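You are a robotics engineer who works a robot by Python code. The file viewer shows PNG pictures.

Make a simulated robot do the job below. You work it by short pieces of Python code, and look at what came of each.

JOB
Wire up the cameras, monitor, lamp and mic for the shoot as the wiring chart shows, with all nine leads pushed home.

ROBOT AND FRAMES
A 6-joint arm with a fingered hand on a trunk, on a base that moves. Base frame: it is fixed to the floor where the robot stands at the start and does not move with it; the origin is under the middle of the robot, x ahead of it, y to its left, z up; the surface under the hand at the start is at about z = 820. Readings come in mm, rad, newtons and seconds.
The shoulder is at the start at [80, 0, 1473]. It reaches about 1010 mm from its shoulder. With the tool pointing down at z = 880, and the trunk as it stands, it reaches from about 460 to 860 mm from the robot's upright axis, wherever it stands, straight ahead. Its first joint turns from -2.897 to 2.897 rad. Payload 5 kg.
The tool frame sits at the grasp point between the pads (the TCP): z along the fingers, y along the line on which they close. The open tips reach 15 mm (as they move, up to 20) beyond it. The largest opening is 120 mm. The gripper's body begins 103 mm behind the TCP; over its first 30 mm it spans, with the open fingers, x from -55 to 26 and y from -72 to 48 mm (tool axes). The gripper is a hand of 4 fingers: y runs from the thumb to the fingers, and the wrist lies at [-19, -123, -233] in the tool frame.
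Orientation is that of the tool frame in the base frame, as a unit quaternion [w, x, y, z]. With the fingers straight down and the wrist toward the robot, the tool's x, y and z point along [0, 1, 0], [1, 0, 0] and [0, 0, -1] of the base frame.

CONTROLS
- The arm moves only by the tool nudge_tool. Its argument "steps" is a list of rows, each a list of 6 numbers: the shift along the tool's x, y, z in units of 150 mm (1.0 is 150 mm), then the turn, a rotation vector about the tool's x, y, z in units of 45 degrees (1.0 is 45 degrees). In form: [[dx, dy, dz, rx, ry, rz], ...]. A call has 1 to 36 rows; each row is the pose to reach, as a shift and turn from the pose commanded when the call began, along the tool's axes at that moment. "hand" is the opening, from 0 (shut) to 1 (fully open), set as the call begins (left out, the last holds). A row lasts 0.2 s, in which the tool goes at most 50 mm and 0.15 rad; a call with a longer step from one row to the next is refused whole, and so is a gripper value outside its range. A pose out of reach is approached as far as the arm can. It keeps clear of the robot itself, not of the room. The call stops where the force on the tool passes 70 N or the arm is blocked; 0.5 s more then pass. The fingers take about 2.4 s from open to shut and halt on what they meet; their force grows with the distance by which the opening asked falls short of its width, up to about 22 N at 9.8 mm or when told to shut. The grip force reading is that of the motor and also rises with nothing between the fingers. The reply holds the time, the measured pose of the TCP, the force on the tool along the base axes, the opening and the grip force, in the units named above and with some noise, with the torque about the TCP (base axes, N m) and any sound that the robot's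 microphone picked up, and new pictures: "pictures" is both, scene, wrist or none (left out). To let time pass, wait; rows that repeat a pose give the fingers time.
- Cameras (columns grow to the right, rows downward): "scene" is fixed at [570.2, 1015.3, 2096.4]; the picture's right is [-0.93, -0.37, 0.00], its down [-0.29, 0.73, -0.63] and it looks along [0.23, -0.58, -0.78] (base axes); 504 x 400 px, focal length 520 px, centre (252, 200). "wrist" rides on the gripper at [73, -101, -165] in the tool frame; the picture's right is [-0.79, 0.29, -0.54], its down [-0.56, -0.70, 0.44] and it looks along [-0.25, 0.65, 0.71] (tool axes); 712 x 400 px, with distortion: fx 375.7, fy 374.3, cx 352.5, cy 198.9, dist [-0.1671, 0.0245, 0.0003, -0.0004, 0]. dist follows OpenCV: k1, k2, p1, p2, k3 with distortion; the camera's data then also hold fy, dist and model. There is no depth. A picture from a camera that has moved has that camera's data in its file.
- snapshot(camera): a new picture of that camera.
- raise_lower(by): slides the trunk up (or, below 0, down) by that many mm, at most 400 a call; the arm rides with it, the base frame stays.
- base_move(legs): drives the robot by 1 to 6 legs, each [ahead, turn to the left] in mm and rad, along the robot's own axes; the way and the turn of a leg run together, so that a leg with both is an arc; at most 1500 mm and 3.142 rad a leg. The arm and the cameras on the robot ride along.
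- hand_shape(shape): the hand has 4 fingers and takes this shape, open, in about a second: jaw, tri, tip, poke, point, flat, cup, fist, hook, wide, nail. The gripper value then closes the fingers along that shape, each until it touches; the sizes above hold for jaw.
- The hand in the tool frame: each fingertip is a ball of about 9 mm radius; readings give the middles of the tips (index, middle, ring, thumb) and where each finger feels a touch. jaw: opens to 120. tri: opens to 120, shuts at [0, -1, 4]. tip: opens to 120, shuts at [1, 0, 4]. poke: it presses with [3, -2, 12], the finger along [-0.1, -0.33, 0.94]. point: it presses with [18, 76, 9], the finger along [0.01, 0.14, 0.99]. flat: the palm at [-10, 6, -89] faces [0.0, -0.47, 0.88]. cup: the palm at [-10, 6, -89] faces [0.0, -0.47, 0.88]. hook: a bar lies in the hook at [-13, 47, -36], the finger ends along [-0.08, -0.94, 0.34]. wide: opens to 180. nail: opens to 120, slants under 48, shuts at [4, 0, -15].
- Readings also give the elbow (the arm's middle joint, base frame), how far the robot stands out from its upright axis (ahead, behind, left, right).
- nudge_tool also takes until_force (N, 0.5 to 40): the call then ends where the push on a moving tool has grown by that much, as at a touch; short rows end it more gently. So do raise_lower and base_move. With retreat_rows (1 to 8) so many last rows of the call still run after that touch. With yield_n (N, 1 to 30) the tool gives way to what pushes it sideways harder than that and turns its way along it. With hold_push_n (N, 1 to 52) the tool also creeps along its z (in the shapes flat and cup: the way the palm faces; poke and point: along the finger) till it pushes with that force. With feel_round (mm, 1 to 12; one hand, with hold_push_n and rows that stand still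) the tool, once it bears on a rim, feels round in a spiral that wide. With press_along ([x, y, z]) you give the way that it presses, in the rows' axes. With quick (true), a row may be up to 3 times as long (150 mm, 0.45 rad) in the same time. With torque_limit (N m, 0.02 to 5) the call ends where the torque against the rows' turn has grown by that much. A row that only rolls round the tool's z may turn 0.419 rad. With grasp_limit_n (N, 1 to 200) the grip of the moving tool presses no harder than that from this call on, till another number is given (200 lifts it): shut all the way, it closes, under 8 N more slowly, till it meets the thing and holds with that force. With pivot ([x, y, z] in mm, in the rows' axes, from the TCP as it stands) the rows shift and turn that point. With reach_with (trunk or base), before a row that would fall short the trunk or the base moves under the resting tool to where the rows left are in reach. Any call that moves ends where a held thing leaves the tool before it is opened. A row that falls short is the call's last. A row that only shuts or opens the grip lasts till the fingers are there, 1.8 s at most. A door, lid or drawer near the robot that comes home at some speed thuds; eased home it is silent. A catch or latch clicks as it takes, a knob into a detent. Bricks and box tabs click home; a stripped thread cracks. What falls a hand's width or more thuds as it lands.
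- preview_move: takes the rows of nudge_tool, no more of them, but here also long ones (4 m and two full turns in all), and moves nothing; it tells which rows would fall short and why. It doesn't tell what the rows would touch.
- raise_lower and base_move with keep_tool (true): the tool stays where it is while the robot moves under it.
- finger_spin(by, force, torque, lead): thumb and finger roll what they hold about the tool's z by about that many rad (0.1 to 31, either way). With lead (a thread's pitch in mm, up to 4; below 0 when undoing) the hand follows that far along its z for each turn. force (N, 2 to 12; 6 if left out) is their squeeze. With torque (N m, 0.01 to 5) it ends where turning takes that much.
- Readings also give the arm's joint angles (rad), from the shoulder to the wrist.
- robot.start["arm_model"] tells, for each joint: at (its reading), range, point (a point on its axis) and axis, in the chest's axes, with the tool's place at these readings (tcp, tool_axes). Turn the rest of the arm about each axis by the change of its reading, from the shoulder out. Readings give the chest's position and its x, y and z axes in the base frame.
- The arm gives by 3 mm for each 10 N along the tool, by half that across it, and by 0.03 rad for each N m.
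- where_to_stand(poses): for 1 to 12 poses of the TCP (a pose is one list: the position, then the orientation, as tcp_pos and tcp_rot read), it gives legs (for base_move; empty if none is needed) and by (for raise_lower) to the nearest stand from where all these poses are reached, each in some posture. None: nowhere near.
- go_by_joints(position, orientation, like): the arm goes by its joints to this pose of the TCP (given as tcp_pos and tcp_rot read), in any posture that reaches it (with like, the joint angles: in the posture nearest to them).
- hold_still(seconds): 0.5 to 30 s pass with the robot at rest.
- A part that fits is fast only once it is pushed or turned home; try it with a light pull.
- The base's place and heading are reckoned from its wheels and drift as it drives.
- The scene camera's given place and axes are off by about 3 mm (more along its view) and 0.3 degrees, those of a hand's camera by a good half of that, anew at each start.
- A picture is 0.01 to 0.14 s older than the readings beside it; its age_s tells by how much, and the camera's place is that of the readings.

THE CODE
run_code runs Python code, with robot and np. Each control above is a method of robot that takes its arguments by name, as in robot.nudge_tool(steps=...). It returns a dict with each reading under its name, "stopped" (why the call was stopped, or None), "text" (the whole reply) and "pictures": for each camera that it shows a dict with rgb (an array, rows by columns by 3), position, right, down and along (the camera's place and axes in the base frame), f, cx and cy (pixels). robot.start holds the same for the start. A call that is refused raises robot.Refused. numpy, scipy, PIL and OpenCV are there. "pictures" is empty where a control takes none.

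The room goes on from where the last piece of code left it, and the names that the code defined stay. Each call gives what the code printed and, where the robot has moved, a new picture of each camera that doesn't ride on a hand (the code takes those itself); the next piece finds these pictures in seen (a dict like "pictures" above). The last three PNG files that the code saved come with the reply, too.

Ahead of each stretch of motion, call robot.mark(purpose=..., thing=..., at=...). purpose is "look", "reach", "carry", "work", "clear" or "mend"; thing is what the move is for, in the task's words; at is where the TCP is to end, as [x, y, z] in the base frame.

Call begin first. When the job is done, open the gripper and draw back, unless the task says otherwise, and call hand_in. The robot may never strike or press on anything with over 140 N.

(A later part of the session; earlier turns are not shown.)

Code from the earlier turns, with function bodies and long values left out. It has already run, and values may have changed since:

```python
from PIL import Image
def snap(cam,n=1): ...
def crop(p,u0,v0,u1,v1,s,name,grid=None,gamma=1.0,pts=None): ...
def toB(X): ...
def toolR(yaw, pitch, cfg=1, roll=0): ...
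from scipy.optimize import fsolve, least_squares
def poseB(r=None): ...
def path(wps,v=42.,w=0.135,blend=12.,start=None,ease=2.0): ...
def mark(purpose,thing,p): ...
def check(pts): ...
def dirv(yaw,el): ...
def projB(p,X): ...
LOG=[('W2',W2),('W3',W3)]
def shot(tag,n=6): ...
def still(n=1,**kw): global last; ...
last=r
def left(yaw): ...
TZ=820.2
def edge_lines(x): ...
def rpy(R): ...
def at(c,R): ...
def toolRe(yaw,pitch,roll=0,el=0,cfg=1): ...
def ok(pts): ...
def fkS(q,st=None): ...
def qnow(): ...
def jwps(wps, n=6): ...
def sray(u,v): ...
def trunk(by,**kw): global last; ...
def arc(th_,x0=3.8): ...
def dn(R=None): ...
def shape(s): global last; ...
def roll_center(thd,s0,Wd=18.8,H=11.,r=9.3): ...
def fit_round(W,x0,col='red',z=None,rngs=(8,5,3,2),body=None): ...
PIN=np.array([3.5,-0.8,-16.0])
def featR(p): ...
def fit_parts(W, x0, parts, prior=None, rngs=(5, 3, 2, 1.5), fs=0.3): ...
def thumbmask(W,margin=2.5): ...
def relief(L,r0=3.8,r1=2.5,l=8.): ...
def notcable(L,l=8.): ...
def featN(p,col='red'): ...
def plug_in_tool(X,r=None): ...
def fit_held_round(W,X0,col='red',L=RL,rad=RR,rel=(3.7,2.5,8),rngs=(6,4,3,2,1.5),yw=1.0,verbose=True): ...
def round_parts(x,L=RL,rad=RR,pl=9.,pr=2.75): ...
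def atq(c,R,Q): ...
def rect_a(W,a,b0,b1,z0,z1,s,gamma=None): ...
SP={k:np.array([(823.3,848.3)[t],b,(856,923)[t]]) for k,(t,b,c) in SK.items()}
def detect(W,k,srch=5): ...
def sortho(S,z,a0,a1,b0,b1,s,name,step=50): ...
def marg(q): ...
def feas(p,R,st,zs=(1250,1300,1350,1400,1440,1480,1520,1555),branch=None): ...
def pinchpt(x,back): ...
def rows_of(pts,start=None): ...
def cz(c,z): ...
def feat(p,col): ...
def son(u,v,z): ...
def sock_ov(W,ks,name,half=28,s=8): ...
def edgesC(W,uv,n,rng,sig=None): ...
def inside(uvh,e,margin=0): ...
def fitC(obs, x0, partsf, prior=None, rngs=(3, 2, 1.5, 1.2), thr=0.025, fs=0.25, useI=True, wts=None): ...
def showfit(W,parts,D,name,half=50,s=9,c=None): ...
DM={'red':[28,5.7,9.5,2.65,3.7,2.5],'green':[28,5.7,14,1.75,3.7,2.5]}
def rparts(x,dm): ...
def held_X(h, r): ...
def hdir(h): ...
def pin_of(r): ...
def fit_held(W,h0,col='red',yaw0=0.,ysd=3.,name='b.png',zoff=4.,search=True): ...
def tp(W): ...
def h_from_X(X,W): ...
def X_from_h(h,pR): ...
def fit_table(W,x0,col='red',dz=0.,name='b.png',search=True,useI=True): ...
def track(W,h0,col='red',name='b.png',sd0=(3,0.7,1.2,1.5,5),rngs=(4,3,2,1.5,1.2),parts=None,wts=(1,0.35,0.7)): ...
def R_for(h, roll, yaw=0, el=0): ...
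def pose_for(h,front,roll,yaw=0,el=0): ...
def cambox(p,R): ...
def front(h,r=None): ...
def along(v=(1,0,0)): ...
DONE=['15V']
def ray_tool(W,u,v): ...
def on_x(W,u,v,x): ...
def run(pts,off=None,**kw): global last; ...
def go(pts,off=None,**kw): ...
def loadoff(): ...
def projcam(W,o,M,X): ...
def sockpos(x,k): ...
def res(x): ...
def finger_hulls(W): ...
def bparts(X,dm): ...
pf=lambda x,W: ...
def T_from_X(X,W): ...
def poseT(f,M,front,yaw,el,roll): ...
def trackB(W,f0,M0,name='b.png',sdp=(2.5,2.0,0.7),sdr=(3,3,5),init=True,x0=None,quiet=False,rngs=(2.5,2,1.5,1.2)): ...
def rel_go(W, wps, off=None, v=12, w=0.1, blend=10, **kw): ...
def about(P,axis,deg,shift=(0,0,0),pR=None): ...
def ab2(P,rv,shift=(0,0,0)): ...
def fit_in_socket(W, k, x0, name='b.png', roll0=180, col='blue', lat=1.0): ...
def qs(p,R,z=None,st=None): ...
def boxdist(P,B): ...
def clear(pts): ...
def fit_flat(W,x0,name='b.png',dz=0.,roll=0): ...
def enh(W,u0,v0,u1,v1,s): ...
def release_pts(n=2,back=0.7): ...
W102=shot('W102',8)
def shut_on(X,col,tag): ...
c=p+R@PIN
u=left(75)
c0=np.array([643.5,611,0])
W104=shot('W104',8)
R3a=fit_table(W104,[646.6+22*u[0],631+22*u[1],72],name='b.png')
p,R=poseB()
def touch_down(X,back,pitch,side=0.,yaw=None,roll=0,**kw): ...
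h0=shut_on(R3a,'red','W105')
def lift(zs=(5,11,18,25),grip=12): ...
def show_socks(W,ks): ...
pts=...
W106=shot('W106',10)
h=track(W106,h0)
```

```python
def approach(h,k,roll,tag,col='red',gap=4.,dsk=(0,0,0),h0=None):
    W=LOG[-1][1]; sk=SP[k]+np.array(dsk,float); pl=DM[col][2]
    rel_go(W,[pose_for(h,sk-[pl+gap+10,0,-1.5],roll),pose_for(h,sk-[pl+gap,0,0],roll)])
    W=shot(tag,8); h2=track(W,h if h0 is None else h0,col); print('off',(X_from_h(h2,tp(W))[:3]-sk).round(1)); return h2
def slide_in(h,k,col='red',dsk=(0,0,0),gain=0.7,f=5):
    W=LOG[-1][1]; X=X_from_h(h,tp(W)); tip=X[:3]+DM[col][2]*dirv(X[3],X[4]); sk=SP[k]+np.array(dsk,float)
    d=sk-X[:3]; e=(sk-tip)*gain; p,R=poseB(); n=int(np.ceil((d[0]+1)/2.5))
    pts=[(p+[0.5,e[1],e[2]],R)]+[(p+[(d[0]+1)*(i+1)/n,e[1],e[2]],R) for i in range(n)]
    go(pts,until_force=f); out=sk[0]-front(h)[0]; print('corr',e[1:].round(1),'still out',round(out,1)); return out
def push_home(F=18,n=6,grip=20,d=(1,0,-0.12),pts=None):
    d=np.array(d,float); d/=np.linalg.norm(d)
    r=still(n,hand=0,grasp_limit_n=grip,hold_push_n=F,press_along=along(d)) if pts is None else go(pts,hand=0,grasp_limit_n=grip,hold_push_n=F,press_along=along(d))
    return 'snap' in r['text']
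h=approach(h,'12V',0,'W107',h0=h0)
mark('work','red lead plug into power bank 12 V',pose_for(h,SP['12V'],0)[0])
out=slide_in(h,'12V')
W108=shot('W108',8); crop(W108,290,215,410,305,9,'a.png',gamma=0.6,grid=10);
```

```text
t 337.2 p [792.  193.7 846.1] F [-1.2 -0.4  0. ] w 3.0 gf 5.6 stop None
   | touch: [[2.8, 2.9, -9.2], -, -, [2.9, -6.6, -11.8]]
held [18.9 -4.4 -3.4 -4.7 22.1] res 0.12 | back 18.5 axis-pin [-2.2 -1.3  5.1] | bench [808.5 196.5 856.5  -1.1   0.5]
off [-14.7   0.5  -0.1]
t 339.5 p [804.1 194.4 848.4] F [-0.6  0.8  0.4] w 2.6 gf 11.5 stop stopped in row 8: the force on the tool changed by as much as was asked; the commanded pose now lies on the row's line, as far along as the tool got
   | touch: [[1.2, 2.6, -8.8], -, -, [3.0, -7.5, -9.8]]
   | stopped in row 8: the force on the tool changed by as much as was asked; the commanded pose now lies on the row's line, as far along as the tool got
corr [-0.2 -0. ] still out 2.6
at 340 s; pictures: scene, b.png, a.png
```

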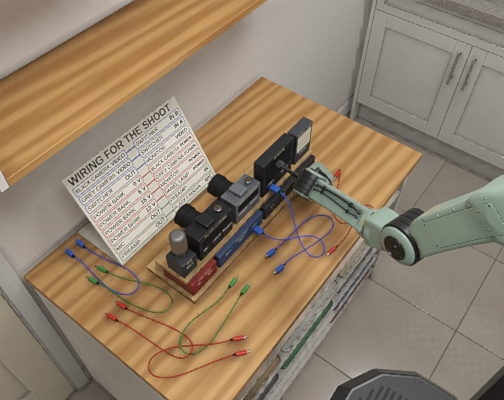

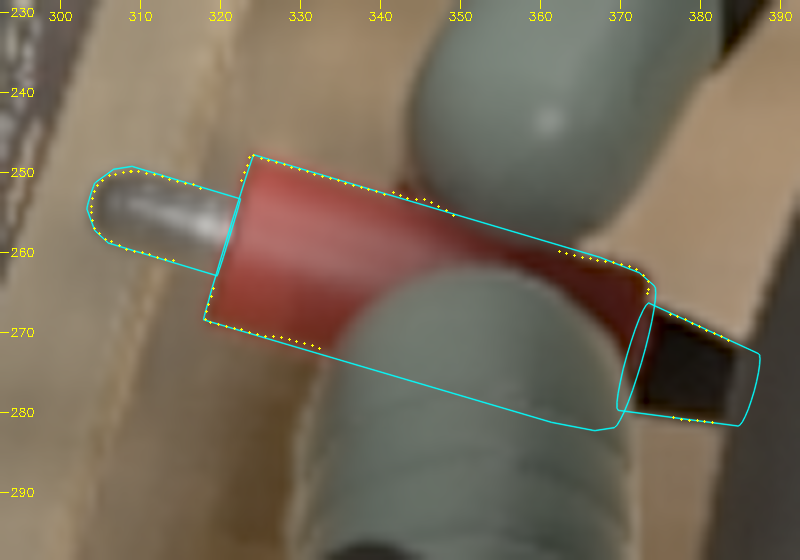

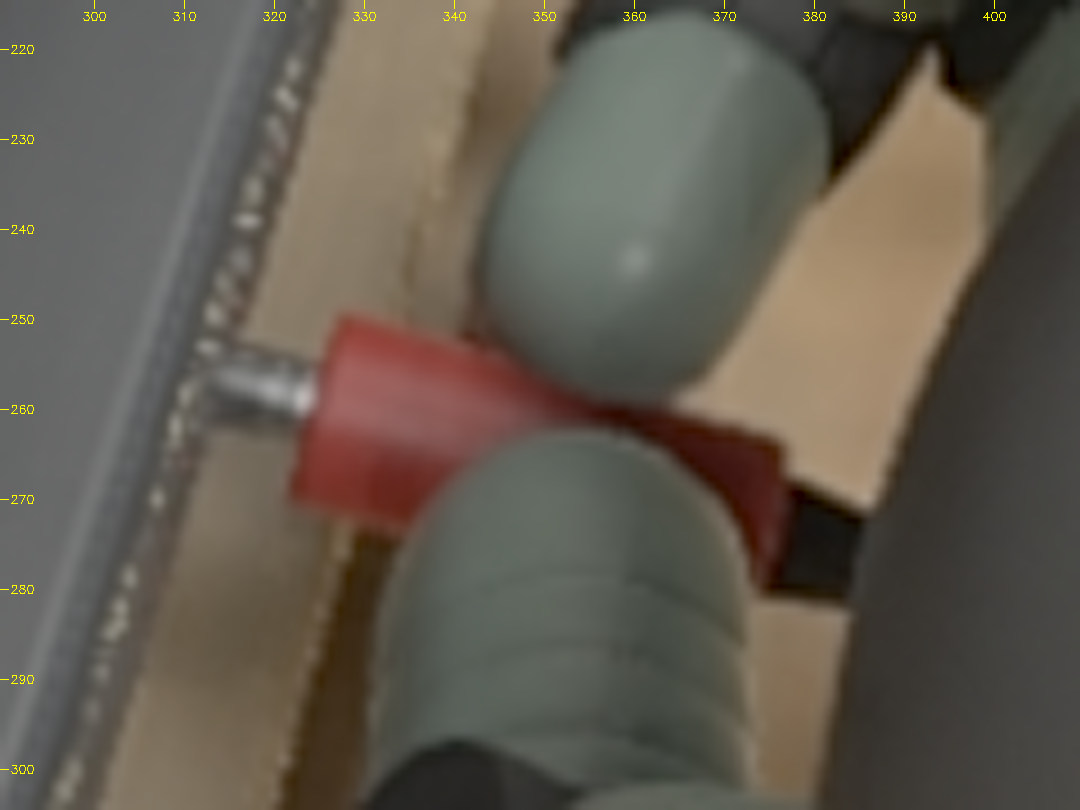

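```python
h2=track(W108,h,sd0=(3,0.7,1.5,3,6)); X=X_from_h(h2,tp(W108)); print('tip',(X[:3]+9.5*dirv(X[3],X[4])).round(1),SP['12V'].round(1)); print(last['fingertips'],tp(W108)[0],np.array(W108['given'][0])-W108['position'])
Image.fromarray(np.hstack([enh(W107,285,235,335,280,14),enh(W108,295,235,345,280,14)])).save('a.png'); print(projB(W107,SP['12V'][None]),projB(W108,SP['12V'][None]))
```

```text
held [17.2 -4.3 -3.8 -5.  22.2] res 0.15 | back 16.4 axis-pin [-2.3 -0.7  5.4] | bench [818.9 197.2 858.6  -0.8   0.5]
tip [828.4 197.1 858.6] [823.2 196.  856.6]
[[6.3, 9.8, -13.8], [-11.1, -1.4, -68.6], [-33.4, -4.8, -77.6], [2.4, -15.7, -16.9]] [804.064 194.412 848.4  ] [-1.103 -4.171 -4.809]
Traceback (most recent call last):
  File "code173", line 3, in <module>
    Image.fromarray(np.hstack([enh(W107,285,235,335,280,14),enh(W108,295,235,345,280,14)])).save('a.png'); print(projB(W107,SP['12V'][None]),projB(W108,SP['12V'][None]))
                                   ^^^^
NameError: name 'W107' is not defined
at 340 s; pictures: b.png
```

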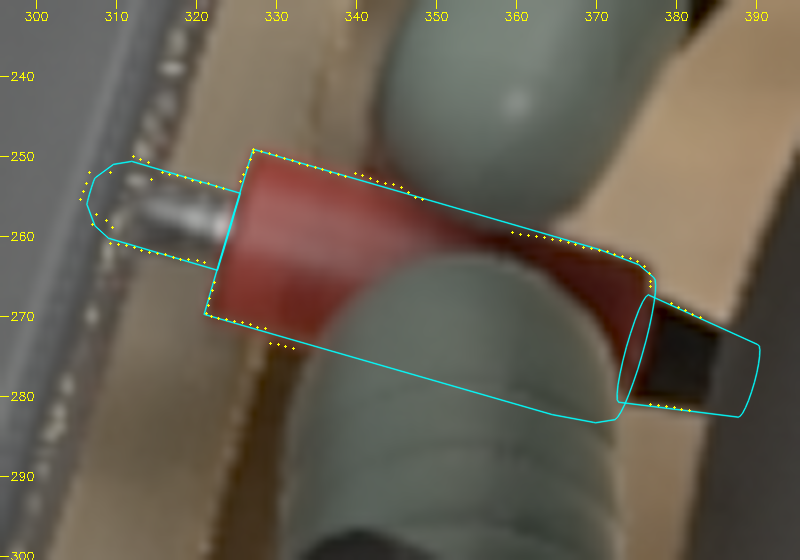

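```python
p,R=poseB()
d=np.array([1,0,-0.1]); d/=np.linalg.norm(d)
go([(p+[0,-0.4,-0.8],R)]+[(p+[0,-0.8,-1.6],R)]*4,hand=0,grasp_limit_n=16,hold_push_n=7,press_along=along(d))
W109=shot('W109',8); crop(W109,290,215,410,305,9,'a.png',gamma=0.6,grid=10); print(toB(last['mean force']).round(1))
```

```text
t 340.8 p [806.2 193.1 846.4] F [-7.   3.3  1. ] w 2.9 gf 16.2 stop None
   | mean force: [-4.77, 3.92, 0.46]
   | touch: [[0.9, 3.0, -8.4], -, -, [5.2, -9.7, -8.8]]
[-5.7  2.5  0.5]
at 341 s; pictures: scene, a.png
```

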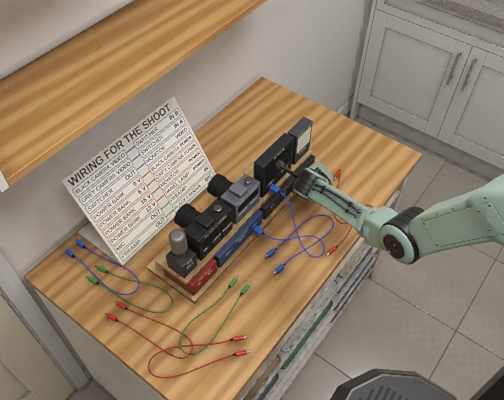

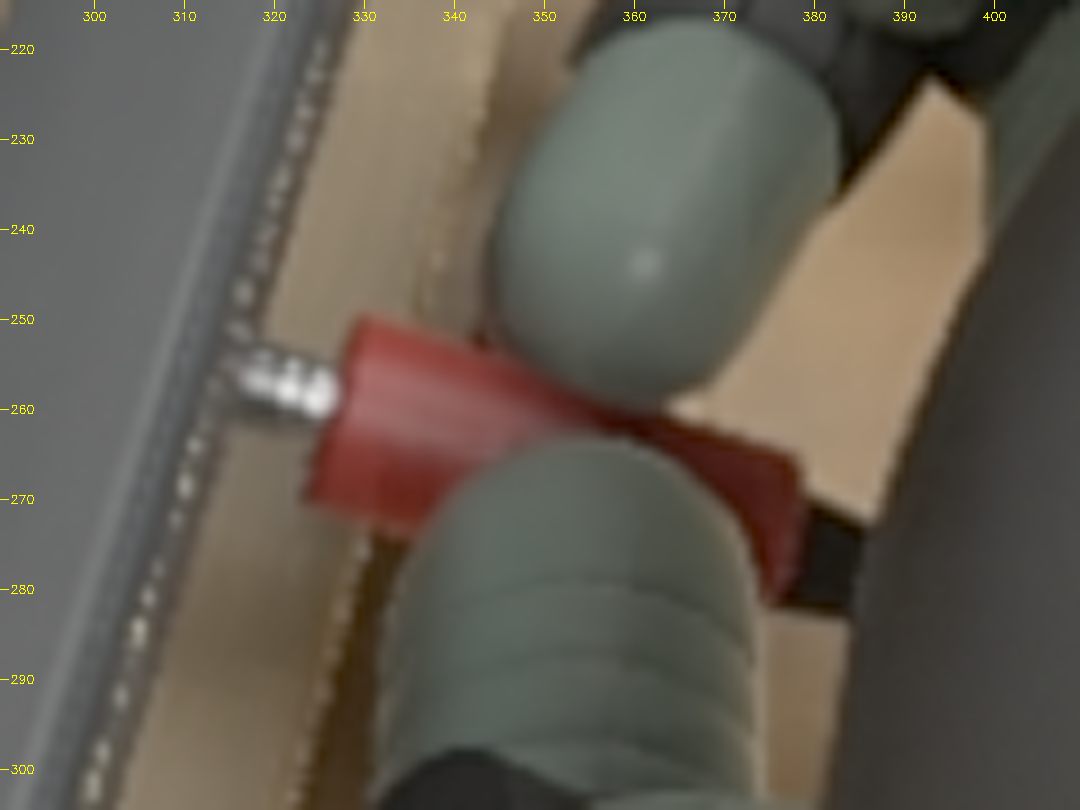

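```python
p,R=poseB()
ok_=push_home(15,grip=16,d=(1,0,-0.05),pts=[(p+[0,1.2,0.2],R)]+[(p+[0,2.0,0.4],R)]*5)
W110=shot('W110',8); crop(W110,290,215,410,305,9,'a.png',gamma=0.6,grid=10); print(toB(last['mean force']).round(1))
```

```text
t 342.2 p [809.4 193.5 845.1] F [-12.7   0.1   0.6] w 2.9 gf 15.8 stop None
   | mean force: [-11.12, 3.59, 0.45]
   | touch: [[2.2, 2.6, -9.2], -, -, [1.7, -8.6, -11.5]]
[-11.7   0.5   0.4]
at 342 s; pictures: scene, a.png
```

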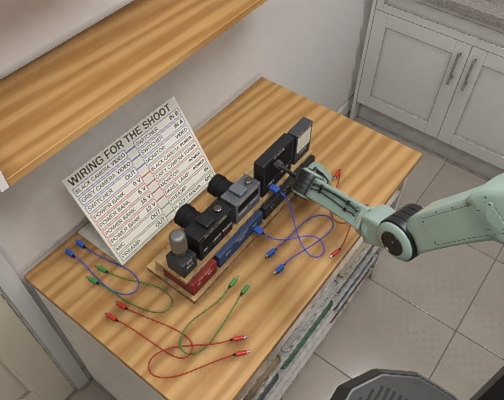

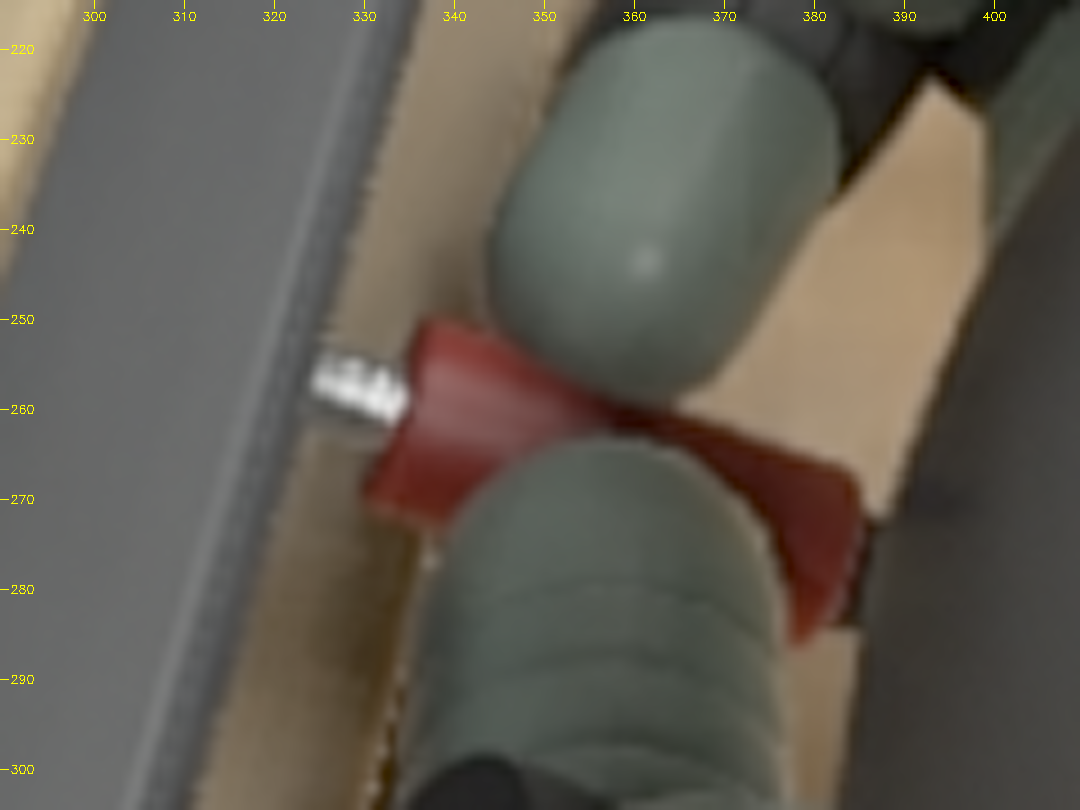

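```python
print(cambox(*poseB()),rpy(poseB()[1]).round(1),last['ft_torque'],last['fingertips'])
for W in(W108,W109,W110):
    hh=h2.copy(); 
    if W is W109: hh[:3]-=1*hdir(hh)
    if W is W110: hh[:3]-=4.5*hdir(hh)
    h3=track(W,hh,sd0=(3,0.7,1.5,3,10),wts=(1,0.2,0.7))
```

```text
(array([ 808.,  287., 1018.]), array([ 840.,  327., 1057.])) [-6.  22.6 -0. ] [-0.04, -0.11, 0.05] [[5.1, 9.3, -13.4], [-11.1, -1.4, -68.6], [-33.4, -4.8, -77.6], [1.5, -14.7, -17.0]]
held [17.2 -4.3 -3.8 -5.1 22.2] res 0.09 | back 16.4 axis-pin [-2.3 -0.7  5.4] | bench [818.8 197.2 858.5  -0.8   0.5]
held [16.5 -4.2 -4.5 -5.  19.3] res 0.13 | back 15.6 axis-pin [-2.  -0.5  5.5] | bench [820.  196.  856.9  -0.8   3.2]
held [12.4 -4.2 -3.6 -5.9 25.2] res 0.23 | back 13.3 axis-pin [-2.9 -0.9  5.9] | bench [819.8 196.6 853.2   0.   -2.6]
at 342 s; pictures: b.png
```

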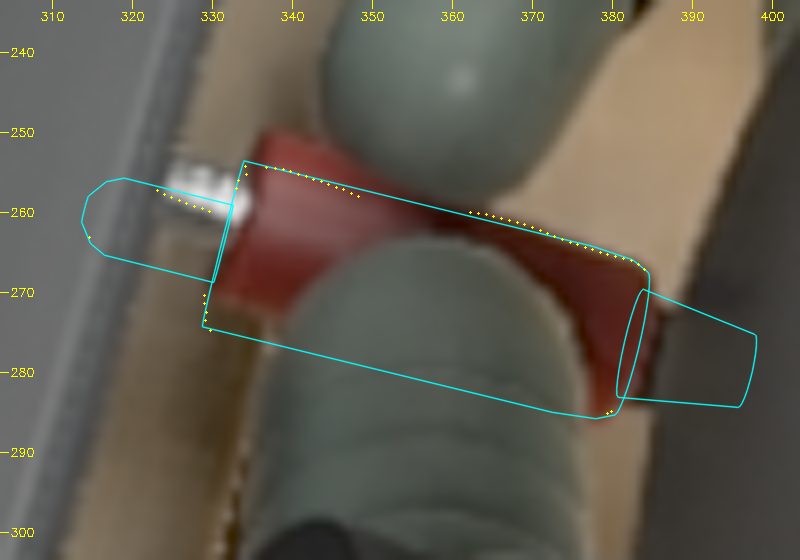

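```python
ok_=push_home(8,grip=20,d=(1,0,0),pts=[(poseB()[0]+[0,0,z],poseB()[1]) for z in(1,2,3,3,3)])
W111=shot('W111',8); crop(W111,290,215,410,305,9,'a.png',gamma=0.6,grid=10); print(toB(last['mean force']).round(1))
```

```text
t 343.4 p [809.4 193.5 847.2] F [-7.   2.2 -1. ] w 2.2 gf 18.8 stop None
   | mean force: [-7.24, 3.65, -1.19]
   | touch: [[2.5, 2.5, -9.3], -, -, [3.0, -7.5, -10.9]]
[-8.   1.6 -1.2]
at 343 s; pictures: scene, a.png
```

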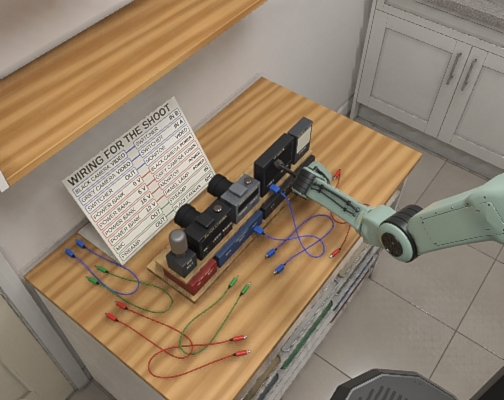

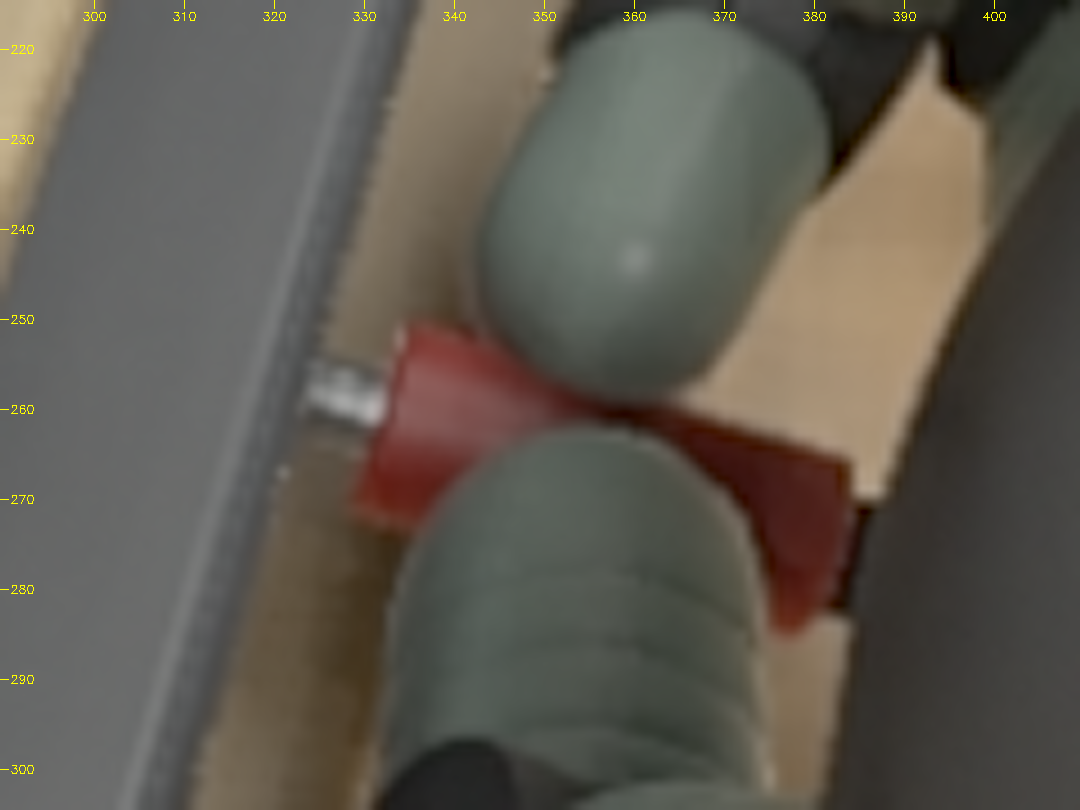

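```python
ok_=push_home(20,grip=22,d=(1,0,0),pts=[(poseB()[0]+[0,b,0],poseB()[1]) for b in(0.5,0.8,0.8,0.8,0.8,0.8)])
W112=shot('W112',8); crop(W112,290,215,410,305,9,'a.png',gamma=0.6,grid=10); print(toB(last['mean force']).round(1),cambox(*poseB()))
```

```text
t 344.9 p [817.8 194.5 847.7] F [-16.    1.1   1.9] w 2.8 gf 21.9 stop None
   | mean force: [-14.42, 5.02, 1.09]
   | touch: [[3.4, 4.1, -9.3], -, -, [4.8, -6.1, -9.0]]
   | heard: snap
[-15.2   0.9   1.1] (array([ 816.,  288., 1021.]), array([ 848.,  328., 1060.]))
at 345 s; pictures: scene, a.png
```

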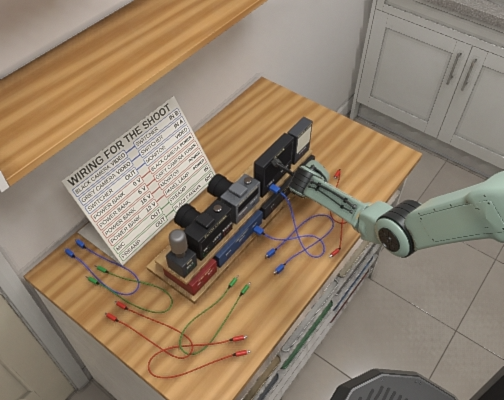

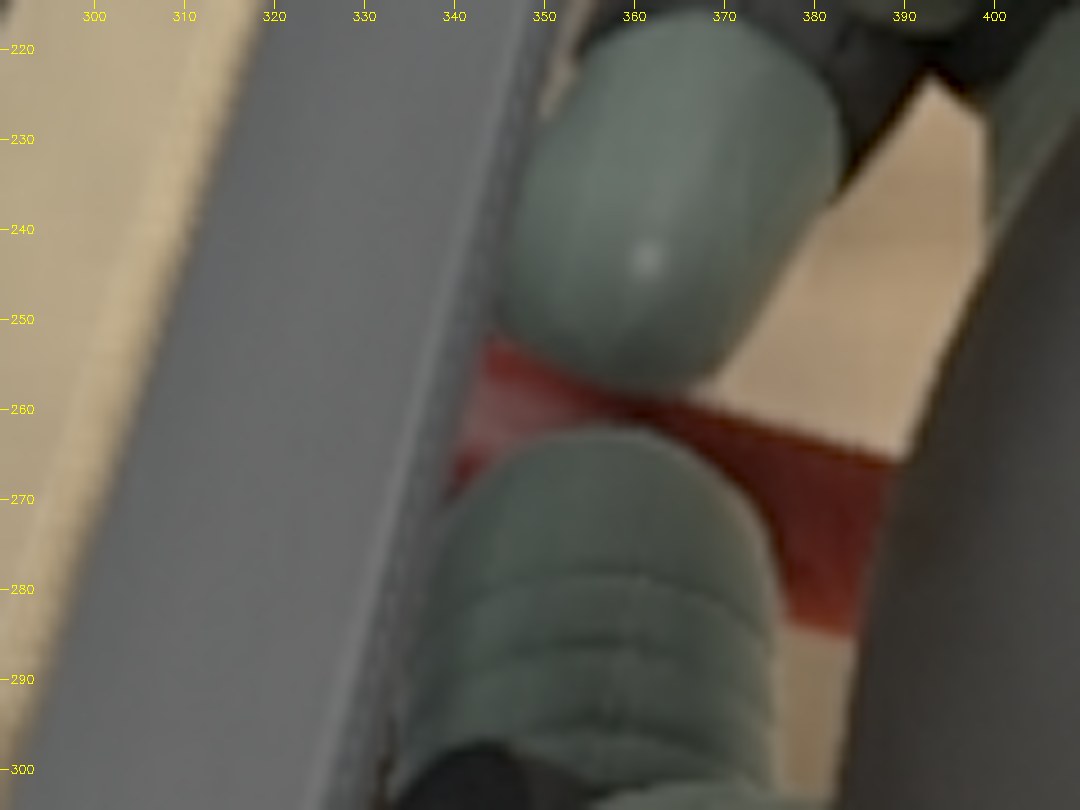

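```python
DONE.append('12V')
S=snap('scene',12); sortho(S,TZ+4,540,860,-50,700,2.0,'a.png')
```

```text
at 345 s; pictures: a.png
```

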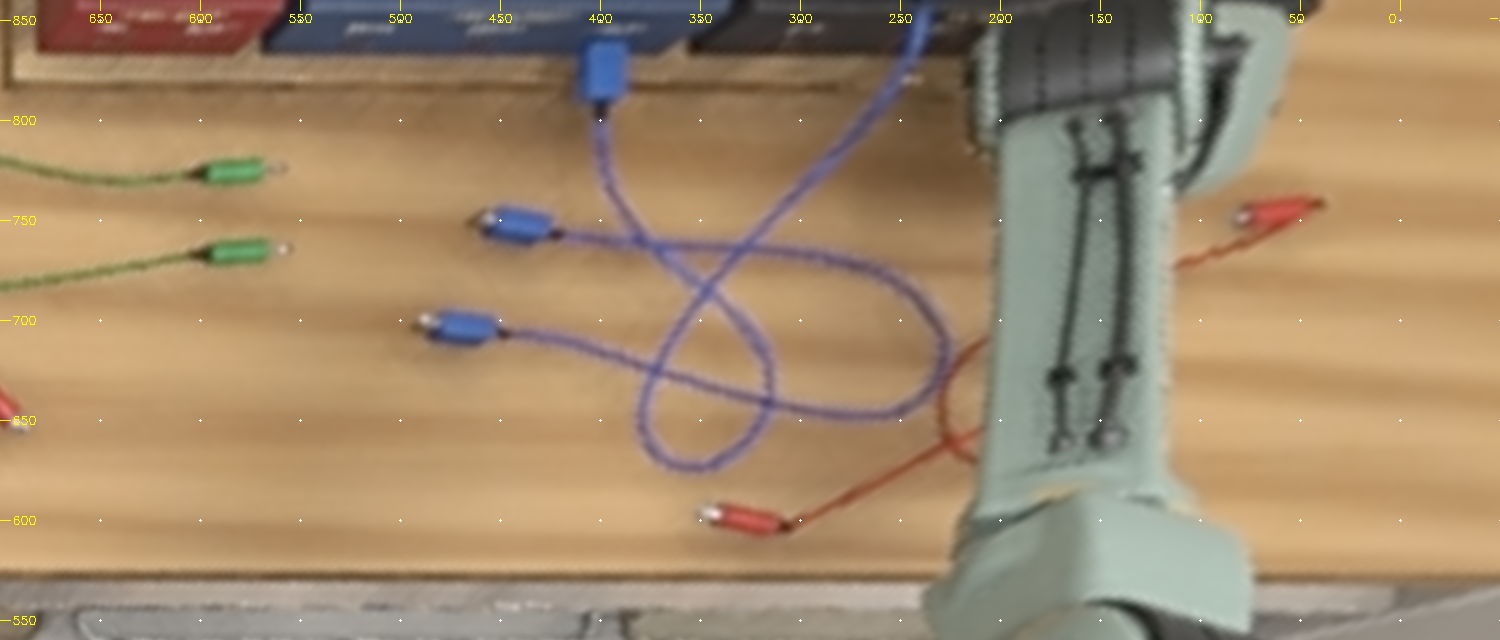

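```python
def go2(pts,n1,kw1,kw2,m1,m2):
    mark(*m1); go(pts[:n1],**kw1); mark(*m2); go(pts[n1:],**kw2)
p0,R,pts=release_pts(2,back=2)
X=np.array([603,340,825.7,78,0]); c=pinchpt(X,20); Rg=toolR(73,16)
pts+=path([(p0+[-14,0,20],R),at([720,215,925],toolR(15,20)),at([630,300,905],toolR(60,17)),at(cz(c,860),Rg)],v=32,w=0.135,blend=14,start=(p0,R))
clear(pts); check(pts)
mark('reach','red lead, second plug (letting go of the first)',at(cz(c,830),Rg)[0])
go(pts,off=loadoff(),hand=22/120)
W113=shot('W113',8); X=fit_table(W113,X[[0,1,3]],name='b.png'); crop(W113,0,0,712,400,2,'a.png',grid=50,gamma=0.8); print(qnow())
```

```text
clearance cam, wrist, body [ 3. 80. 44.] at rows [0 0 0]
n 15 qmin [ 0.33 -0.17  0.83 -0.75 -0.98 -0.52] qmax [ 0.75  0.43  1.73  0.56 -0.89  1.89] nan 0 maxstep 0.23
t 348.3 p [598.5 321.7 844.8] F [-1.   0.3  0.4] w 22.4 gf 0.1 stop None
table [603.  337.3 825.7  79.5   0. ] res 0.12 n 78
[ 0.752 -0.182  1.628  0.564 -0.981 -0.517]
at 348 s; pictures: scene, b.png, a.png
```

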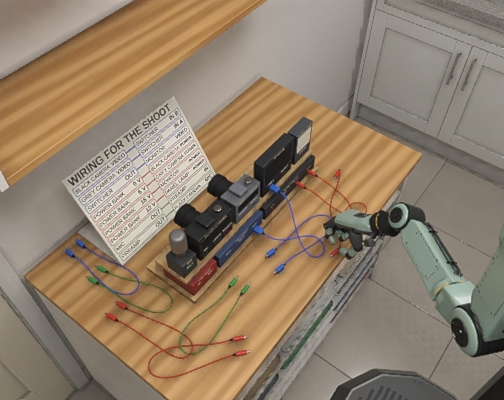

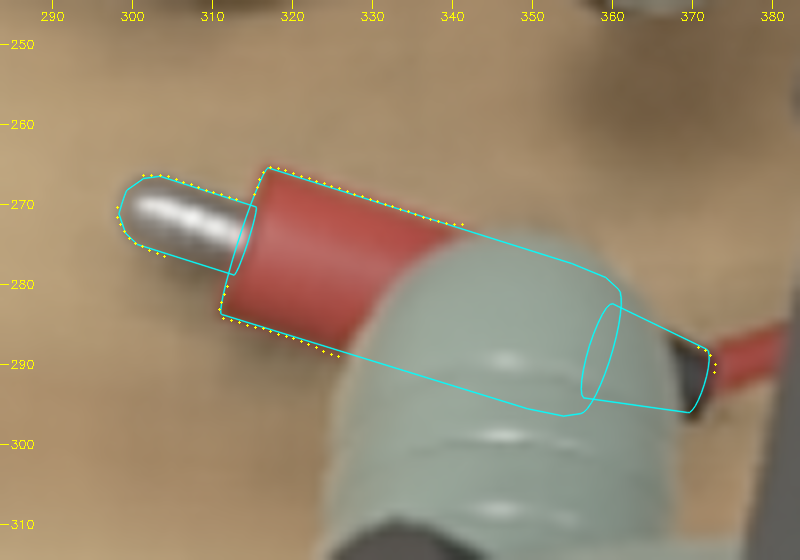

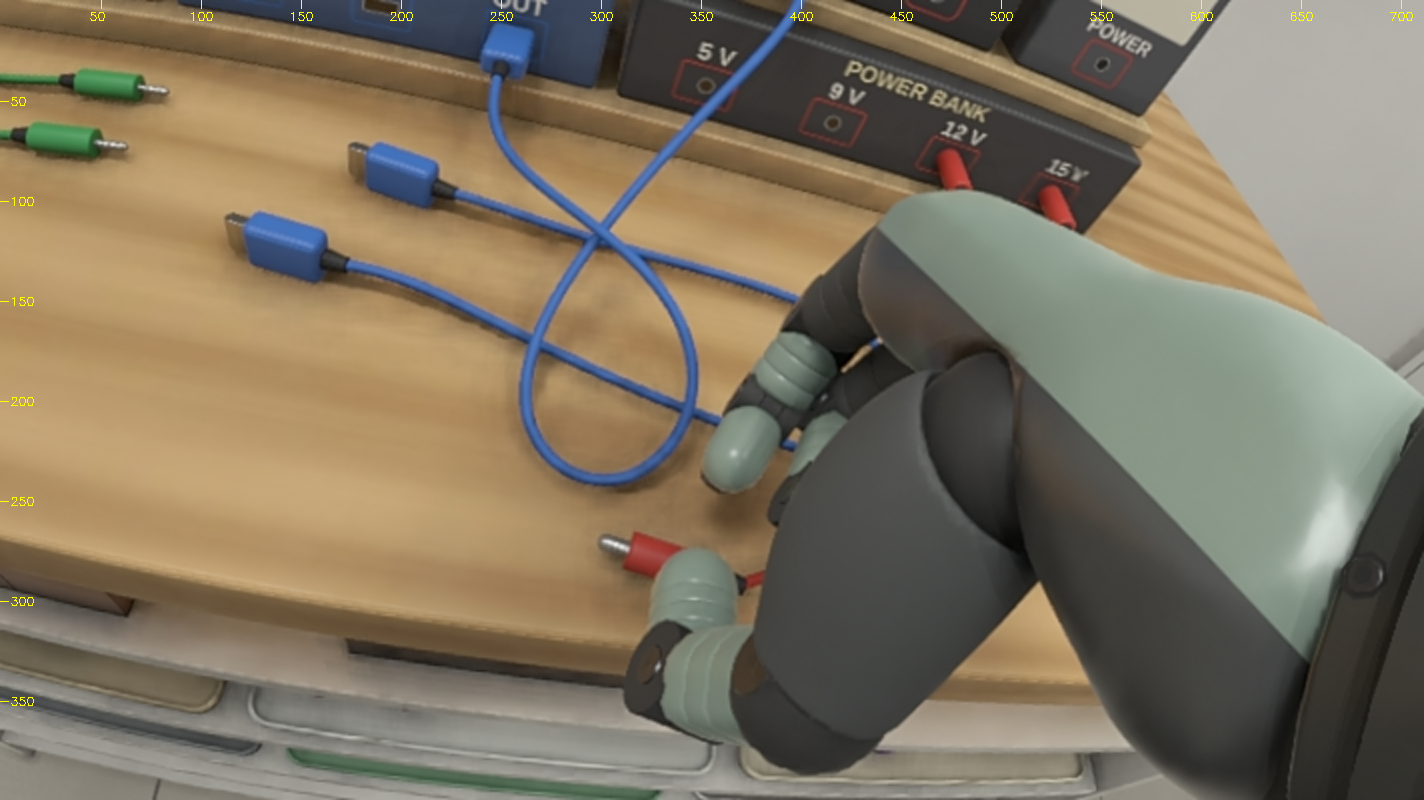

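```python
def register(W,ks=None,prior=2.0,quiet=False):
    ob=[]
    for k in(ks or SP):
        if k in DONE: continue
        d=detect(W,k)
        if d is not None and d['score']>0.55: ob.append((k,d))
    if not ob: return np.zeros(3)
    res=lambda t:np.r_[np.concatenate([(projB(W,(SP[k]+t)[None])[0]-d['uv'])/0.3 for k,d in ob]),t/prior]
    s=least_squares(res,np.zeros(3),loss='soft_l1')
    if not quiet: print('rack offset',s.x.round(1),'sd',np.sqrt(np.diag(np.linalg.inv(s.jac.T@s.jac))).round(1),[k for k,_ in ob])
    return s.x
for W in(W102,W106,W113): register(W)
touch_down(X,20,16,yaw=X[3]-5,roll=-1.5)
h0=shut_on(X,'red','W114')
```

```text
rack offset [-1.9 -1.7 -0.4] sd [0.3 0.2 0.2] ['PRE_IN', 'PRE_OUT', '9V', 'GC_PWR', 'GC_VID']
rack offset [1.7 0.5 0.6] sd [1.1 1.  1.7] ['MON_PWR']
rack offset [ 0.5 -1.  -0.3] sd [0.9 0.5 0.4] ['9V', 'LAMP']
t 350.6 p [601.5 319.2 813.4] F [ 0.3 -0.6  1.1] w 22.6 gf 0.0 stop stopped in row 9: the force on the tool changed by as much as was asked; the commanded pose now lies on the row's line, as far along as the tool got
   | touch: [-, -, -, [-2.9, -22.5, -7.1]]
   | stopped in row 9: the force on the tool changed by as much as was asked; the commanded pose now lies on the row's line, as far along as the tool got
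pinch [601.3 318.7 829.2] aim [599.4 317.7 825.7] tips z [8.1, 9.9]
t 352.6 p [600.6 318.2 813. ] F [ 0.3 -0.2  3.9] w 6.7 gf 4.7 stop None
   | mean force: [-0.22, 0.28, 3.06]
   | touch: [[4.0, 1.7, -13.5], -, -, [2.0, -9.8, -13.2]]
table [600.2 338.1 826.2  81.7   0. ] res 0.09 n 105
h [21.9 -5.3 -7.6 -7.2 15.7] back 20.1 axis-pin [-1.2 -1.   3.8]
at 353 s; pictures: scene, b.png
```

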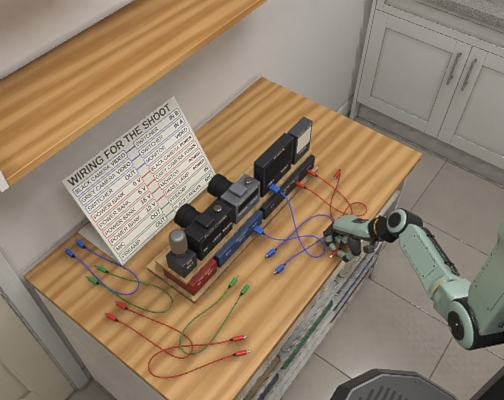

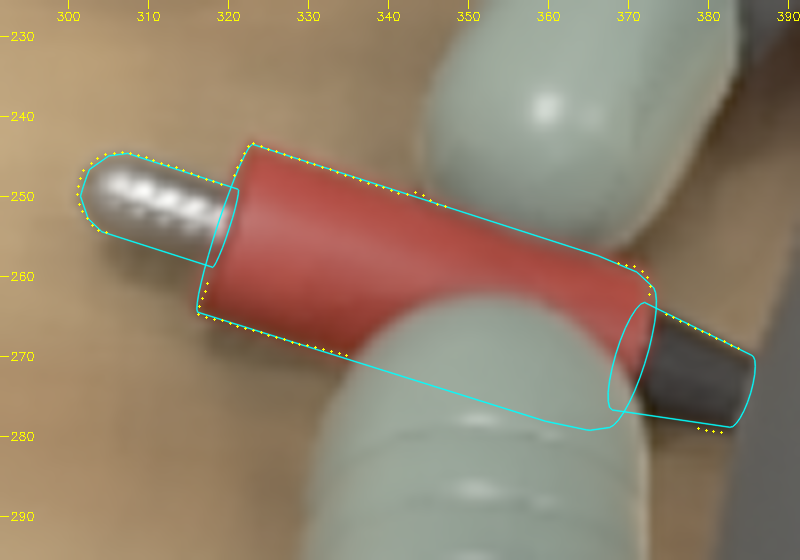

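```python
mark('carry','red lead plug to lamp power',pose_for(h0,SP['LAMP'],0)[0])
pts=lift()
pts+=path([pose_for(h0,[640,295,900],0,65),pose_for(h0,[720,185,945],0,20),pose_for(h0,SP['LAMP']-[36,0,-4],0)],v=32,w=0.12,blend=16,start=pts[-1])
clear(pts); clear([pose_for(h0,SP['LAMP']+[7,0,0],0)]); print(len(pts))
go(pts,hand=0,grasp_limit_n=10)
W115=shot('W115',10); h=track(W115,h0); t=register(W115,['LAMP','MON_PWR']); show_socks(W115,['LAMP','MON_PWR']); crop(W115,150,100,450,350,4,'a.png',grid=50,gamma=0.6,pts=projB(W115,SP['LAMP'][None]));
```

```text
clearance cam, wrist, body [ 49. 107.  53.] at rows [17 17 17]
clearance cam, wrist, body [44. 73. 10.] at rows [0 0 0]
18
t 356.6 p [793.  134.3 914.9] F [-0.3  0.4  1.2] w 4.1 gf 9.8 stop None
   | touch: [[3.3, 2.8, -11.9], -, -, [3.9, -8.8, -12.9]]
held [22.1 -4.8 -7.2 -5.5 13.2] res 0.07 | back 20.5 axis-pin [-1.1 -0.7  4.4] | bench [812.8 136.6 927.8  -1.7   2.4]
[]
at 357 s; pictures: scene, b.png, a.png
```

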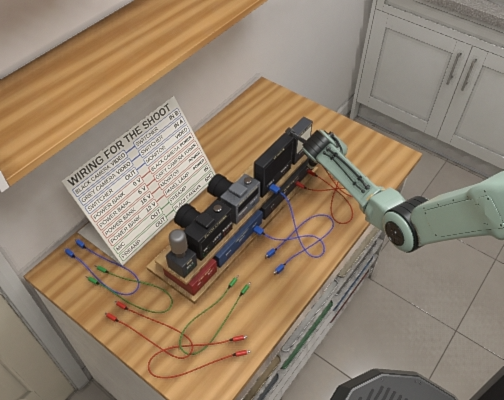

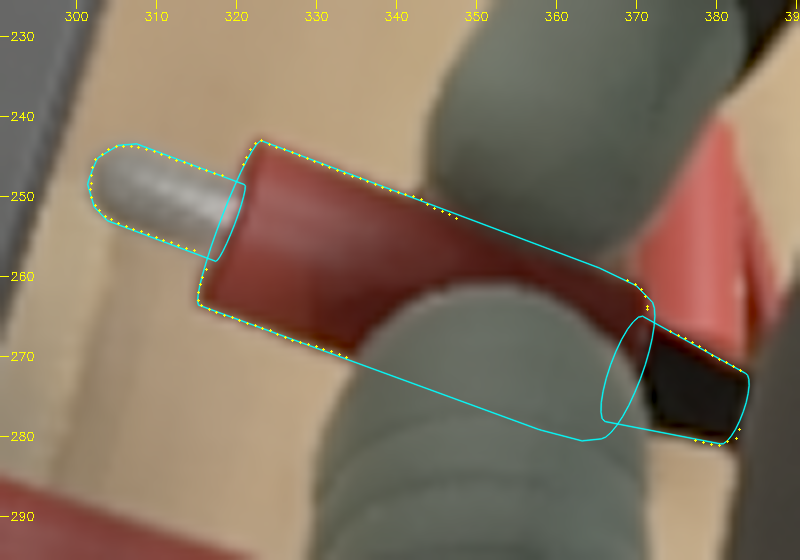

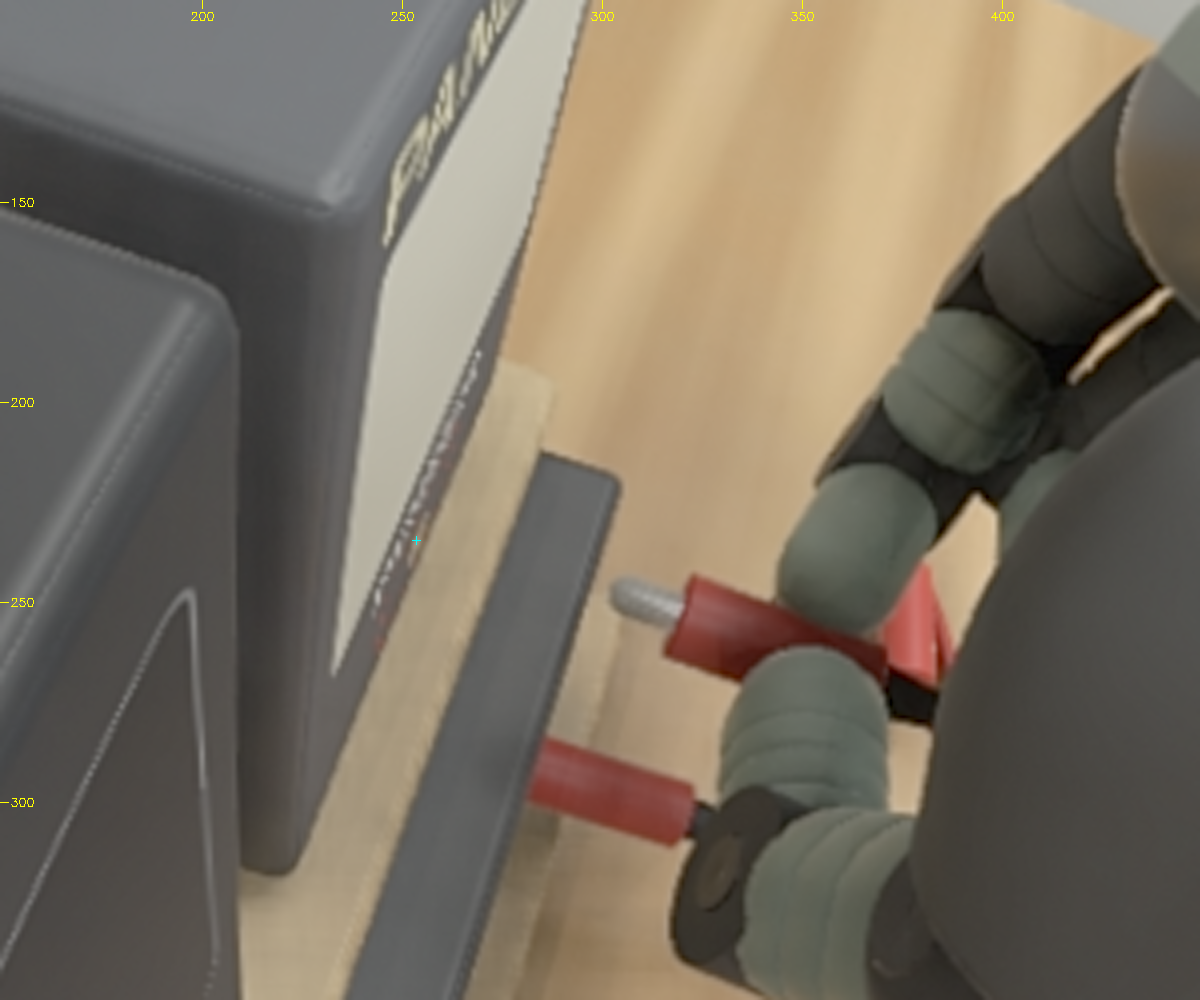

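```python
h=approach(h,'LAMP',0,'W116',h0=h0)
mark('work','red lead plug into lamp power',pose_for(h,SP['LAMP'],0)[0])
out=slide_in(h,'LAMP')
W117=shot('W117',8); crop(W117,290,215,410,305,9,'a.png',gamma=0.6,grid=10);
```

```text
t 357.6 p [814.5 134.  909.5] F [ 0.1  0.1 -1.4] w 4.1 gf 9.9 stop None
   | touch: [[3.5, 2.9, -12.7], -, -, [4.3, -7.8, -13.2]]
held [21.9 -5.2 -7.9 -6.8 10.8] res 0.15 | back 20.0 axis-pin [-1.  -0.7  4.6] | bench [834.5 137.3 922.1   1.4   2.3]
off [-13.6   1.6  -1.5]
t 359.2 p [820.  131.1 911.3] F [-0.6 -0.1 -0.5] w 4.5 gf 10.1 stop stopped in row 6: the force on the tool changed by as much as was asked; the commanded pose now lies on the row's line, as far along as the tool got
   | touch: [[2.3, 2.3, -12.0], -, -, [4.4, -8.2, -13.4]]
   | stopped in row 6: the force on the tool changed by as much as was asked; the commanded pose now lies on the row's line, as far along as the tool got
corr [-1.3  0.8] still out 8.1
at 359 s; pictures: scene, b.png, a.png
```

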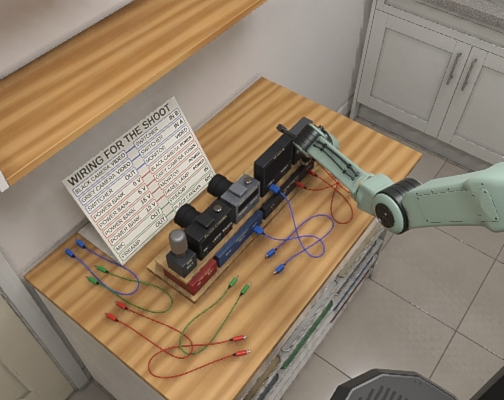

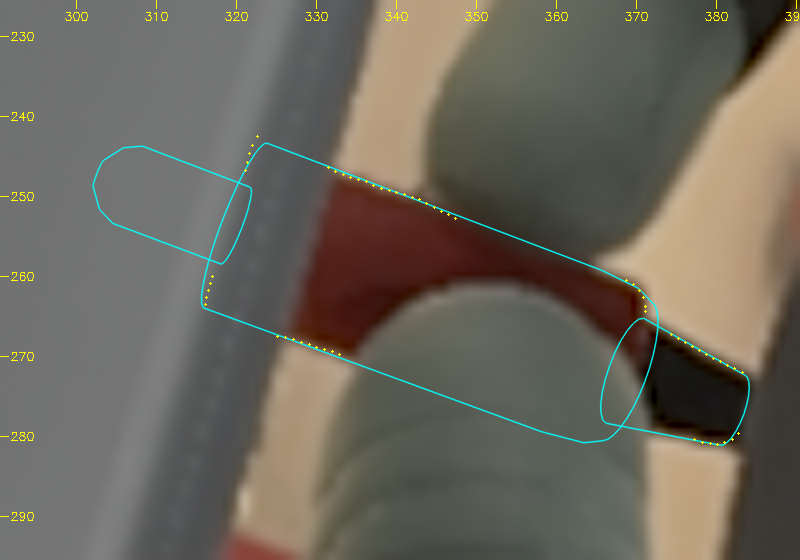

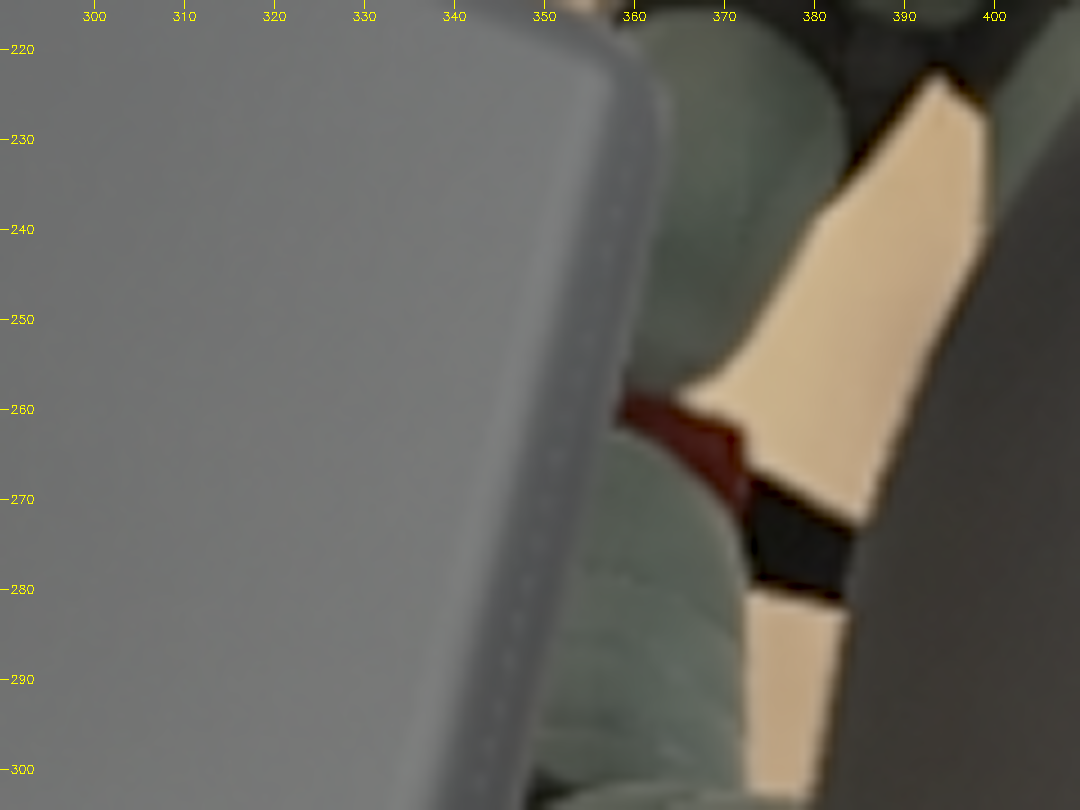

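```python
h=track(W115,h0,name=None); X=front(h); tip=X[:3]+9.5*dirv(X[3],X[4]); print(X.round(1),(SP['LAMP']-tip).round(1))
p,R=poseB()
go([(p+[-0.8,0.8,-0.3],R),(p+[-0.5,1.8,-0.6],R)]+[(p+[s,1.8,-0.6],R) for s in(1.5,3.5,5.5,7.5,9)],until_force=5)
X=front(h); print(X.round(1),'out',round(SP['LAMP'][0]-X[0],1))
```

```text
held [22.1 -4.8 -7.2 -5.5 13.2] res 0.07 | back 20.5 axis-pin [-1.1 -0.7  4.4] | bench [812.8 136.6 927.8  -1.7   2.4]
[840.3 134.  923.4   0.1   0.1] [-1.7  1.7  0.3]
t 360.8 p [821.  132.7 909.4] F [-0.8 -0.3 -0.6] w 4.5 gf 10.5 stop stopped in row 5: the force on the tool changed by as much as was asked; the commanded pose now lies on the row's line, as far along as the tool got
   | touch: [[2.6, 3.0, -11.1], -, -, [2.8, -7.9, -12.5]]
   | stopped in row 5: the force on the tool changed by as much as was asked; the commanded pose now lies on the row's line, as far along as the tool got
[841.3 135.6 921.5   0.1   0.1] out 6.8
at 361 s; pictures: scene
```

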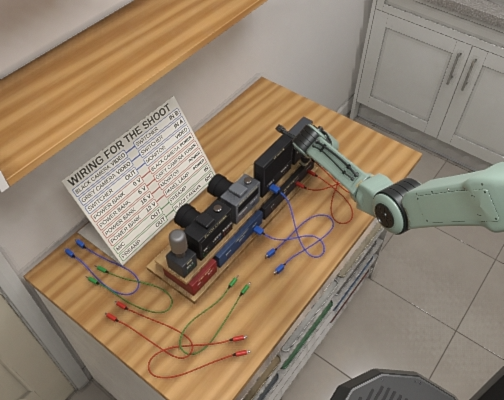

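```python
def status(h,k):
    X=front(h); print('front-socket',(X[:3]-SP[k]).round(1),'meanF',toB(last['mean force']).round(1) if 'mean force' in last else None)
p,R=poseB()
push_home(9,grip=16,d=(1,0,0),pts=[(p+[0,0,0.6],R)]*4); status(h,'LAMP')
```

```text
t 361.9 p [821.7 134.5 910.9] F [-7.4  1.6  0. ] w 2.8 gf 15.8 stop None
   | mean force: [-6.37, 3.07, 0.32]
   | touch: [[3.4, 3.2, -10.6], -, -, [4.3, -6.7, -10.2]]
front-socket [-6.2  1.7 -0.8] meanF [-7.   1.2  0.3]
at 362 s; pictures: scene
```

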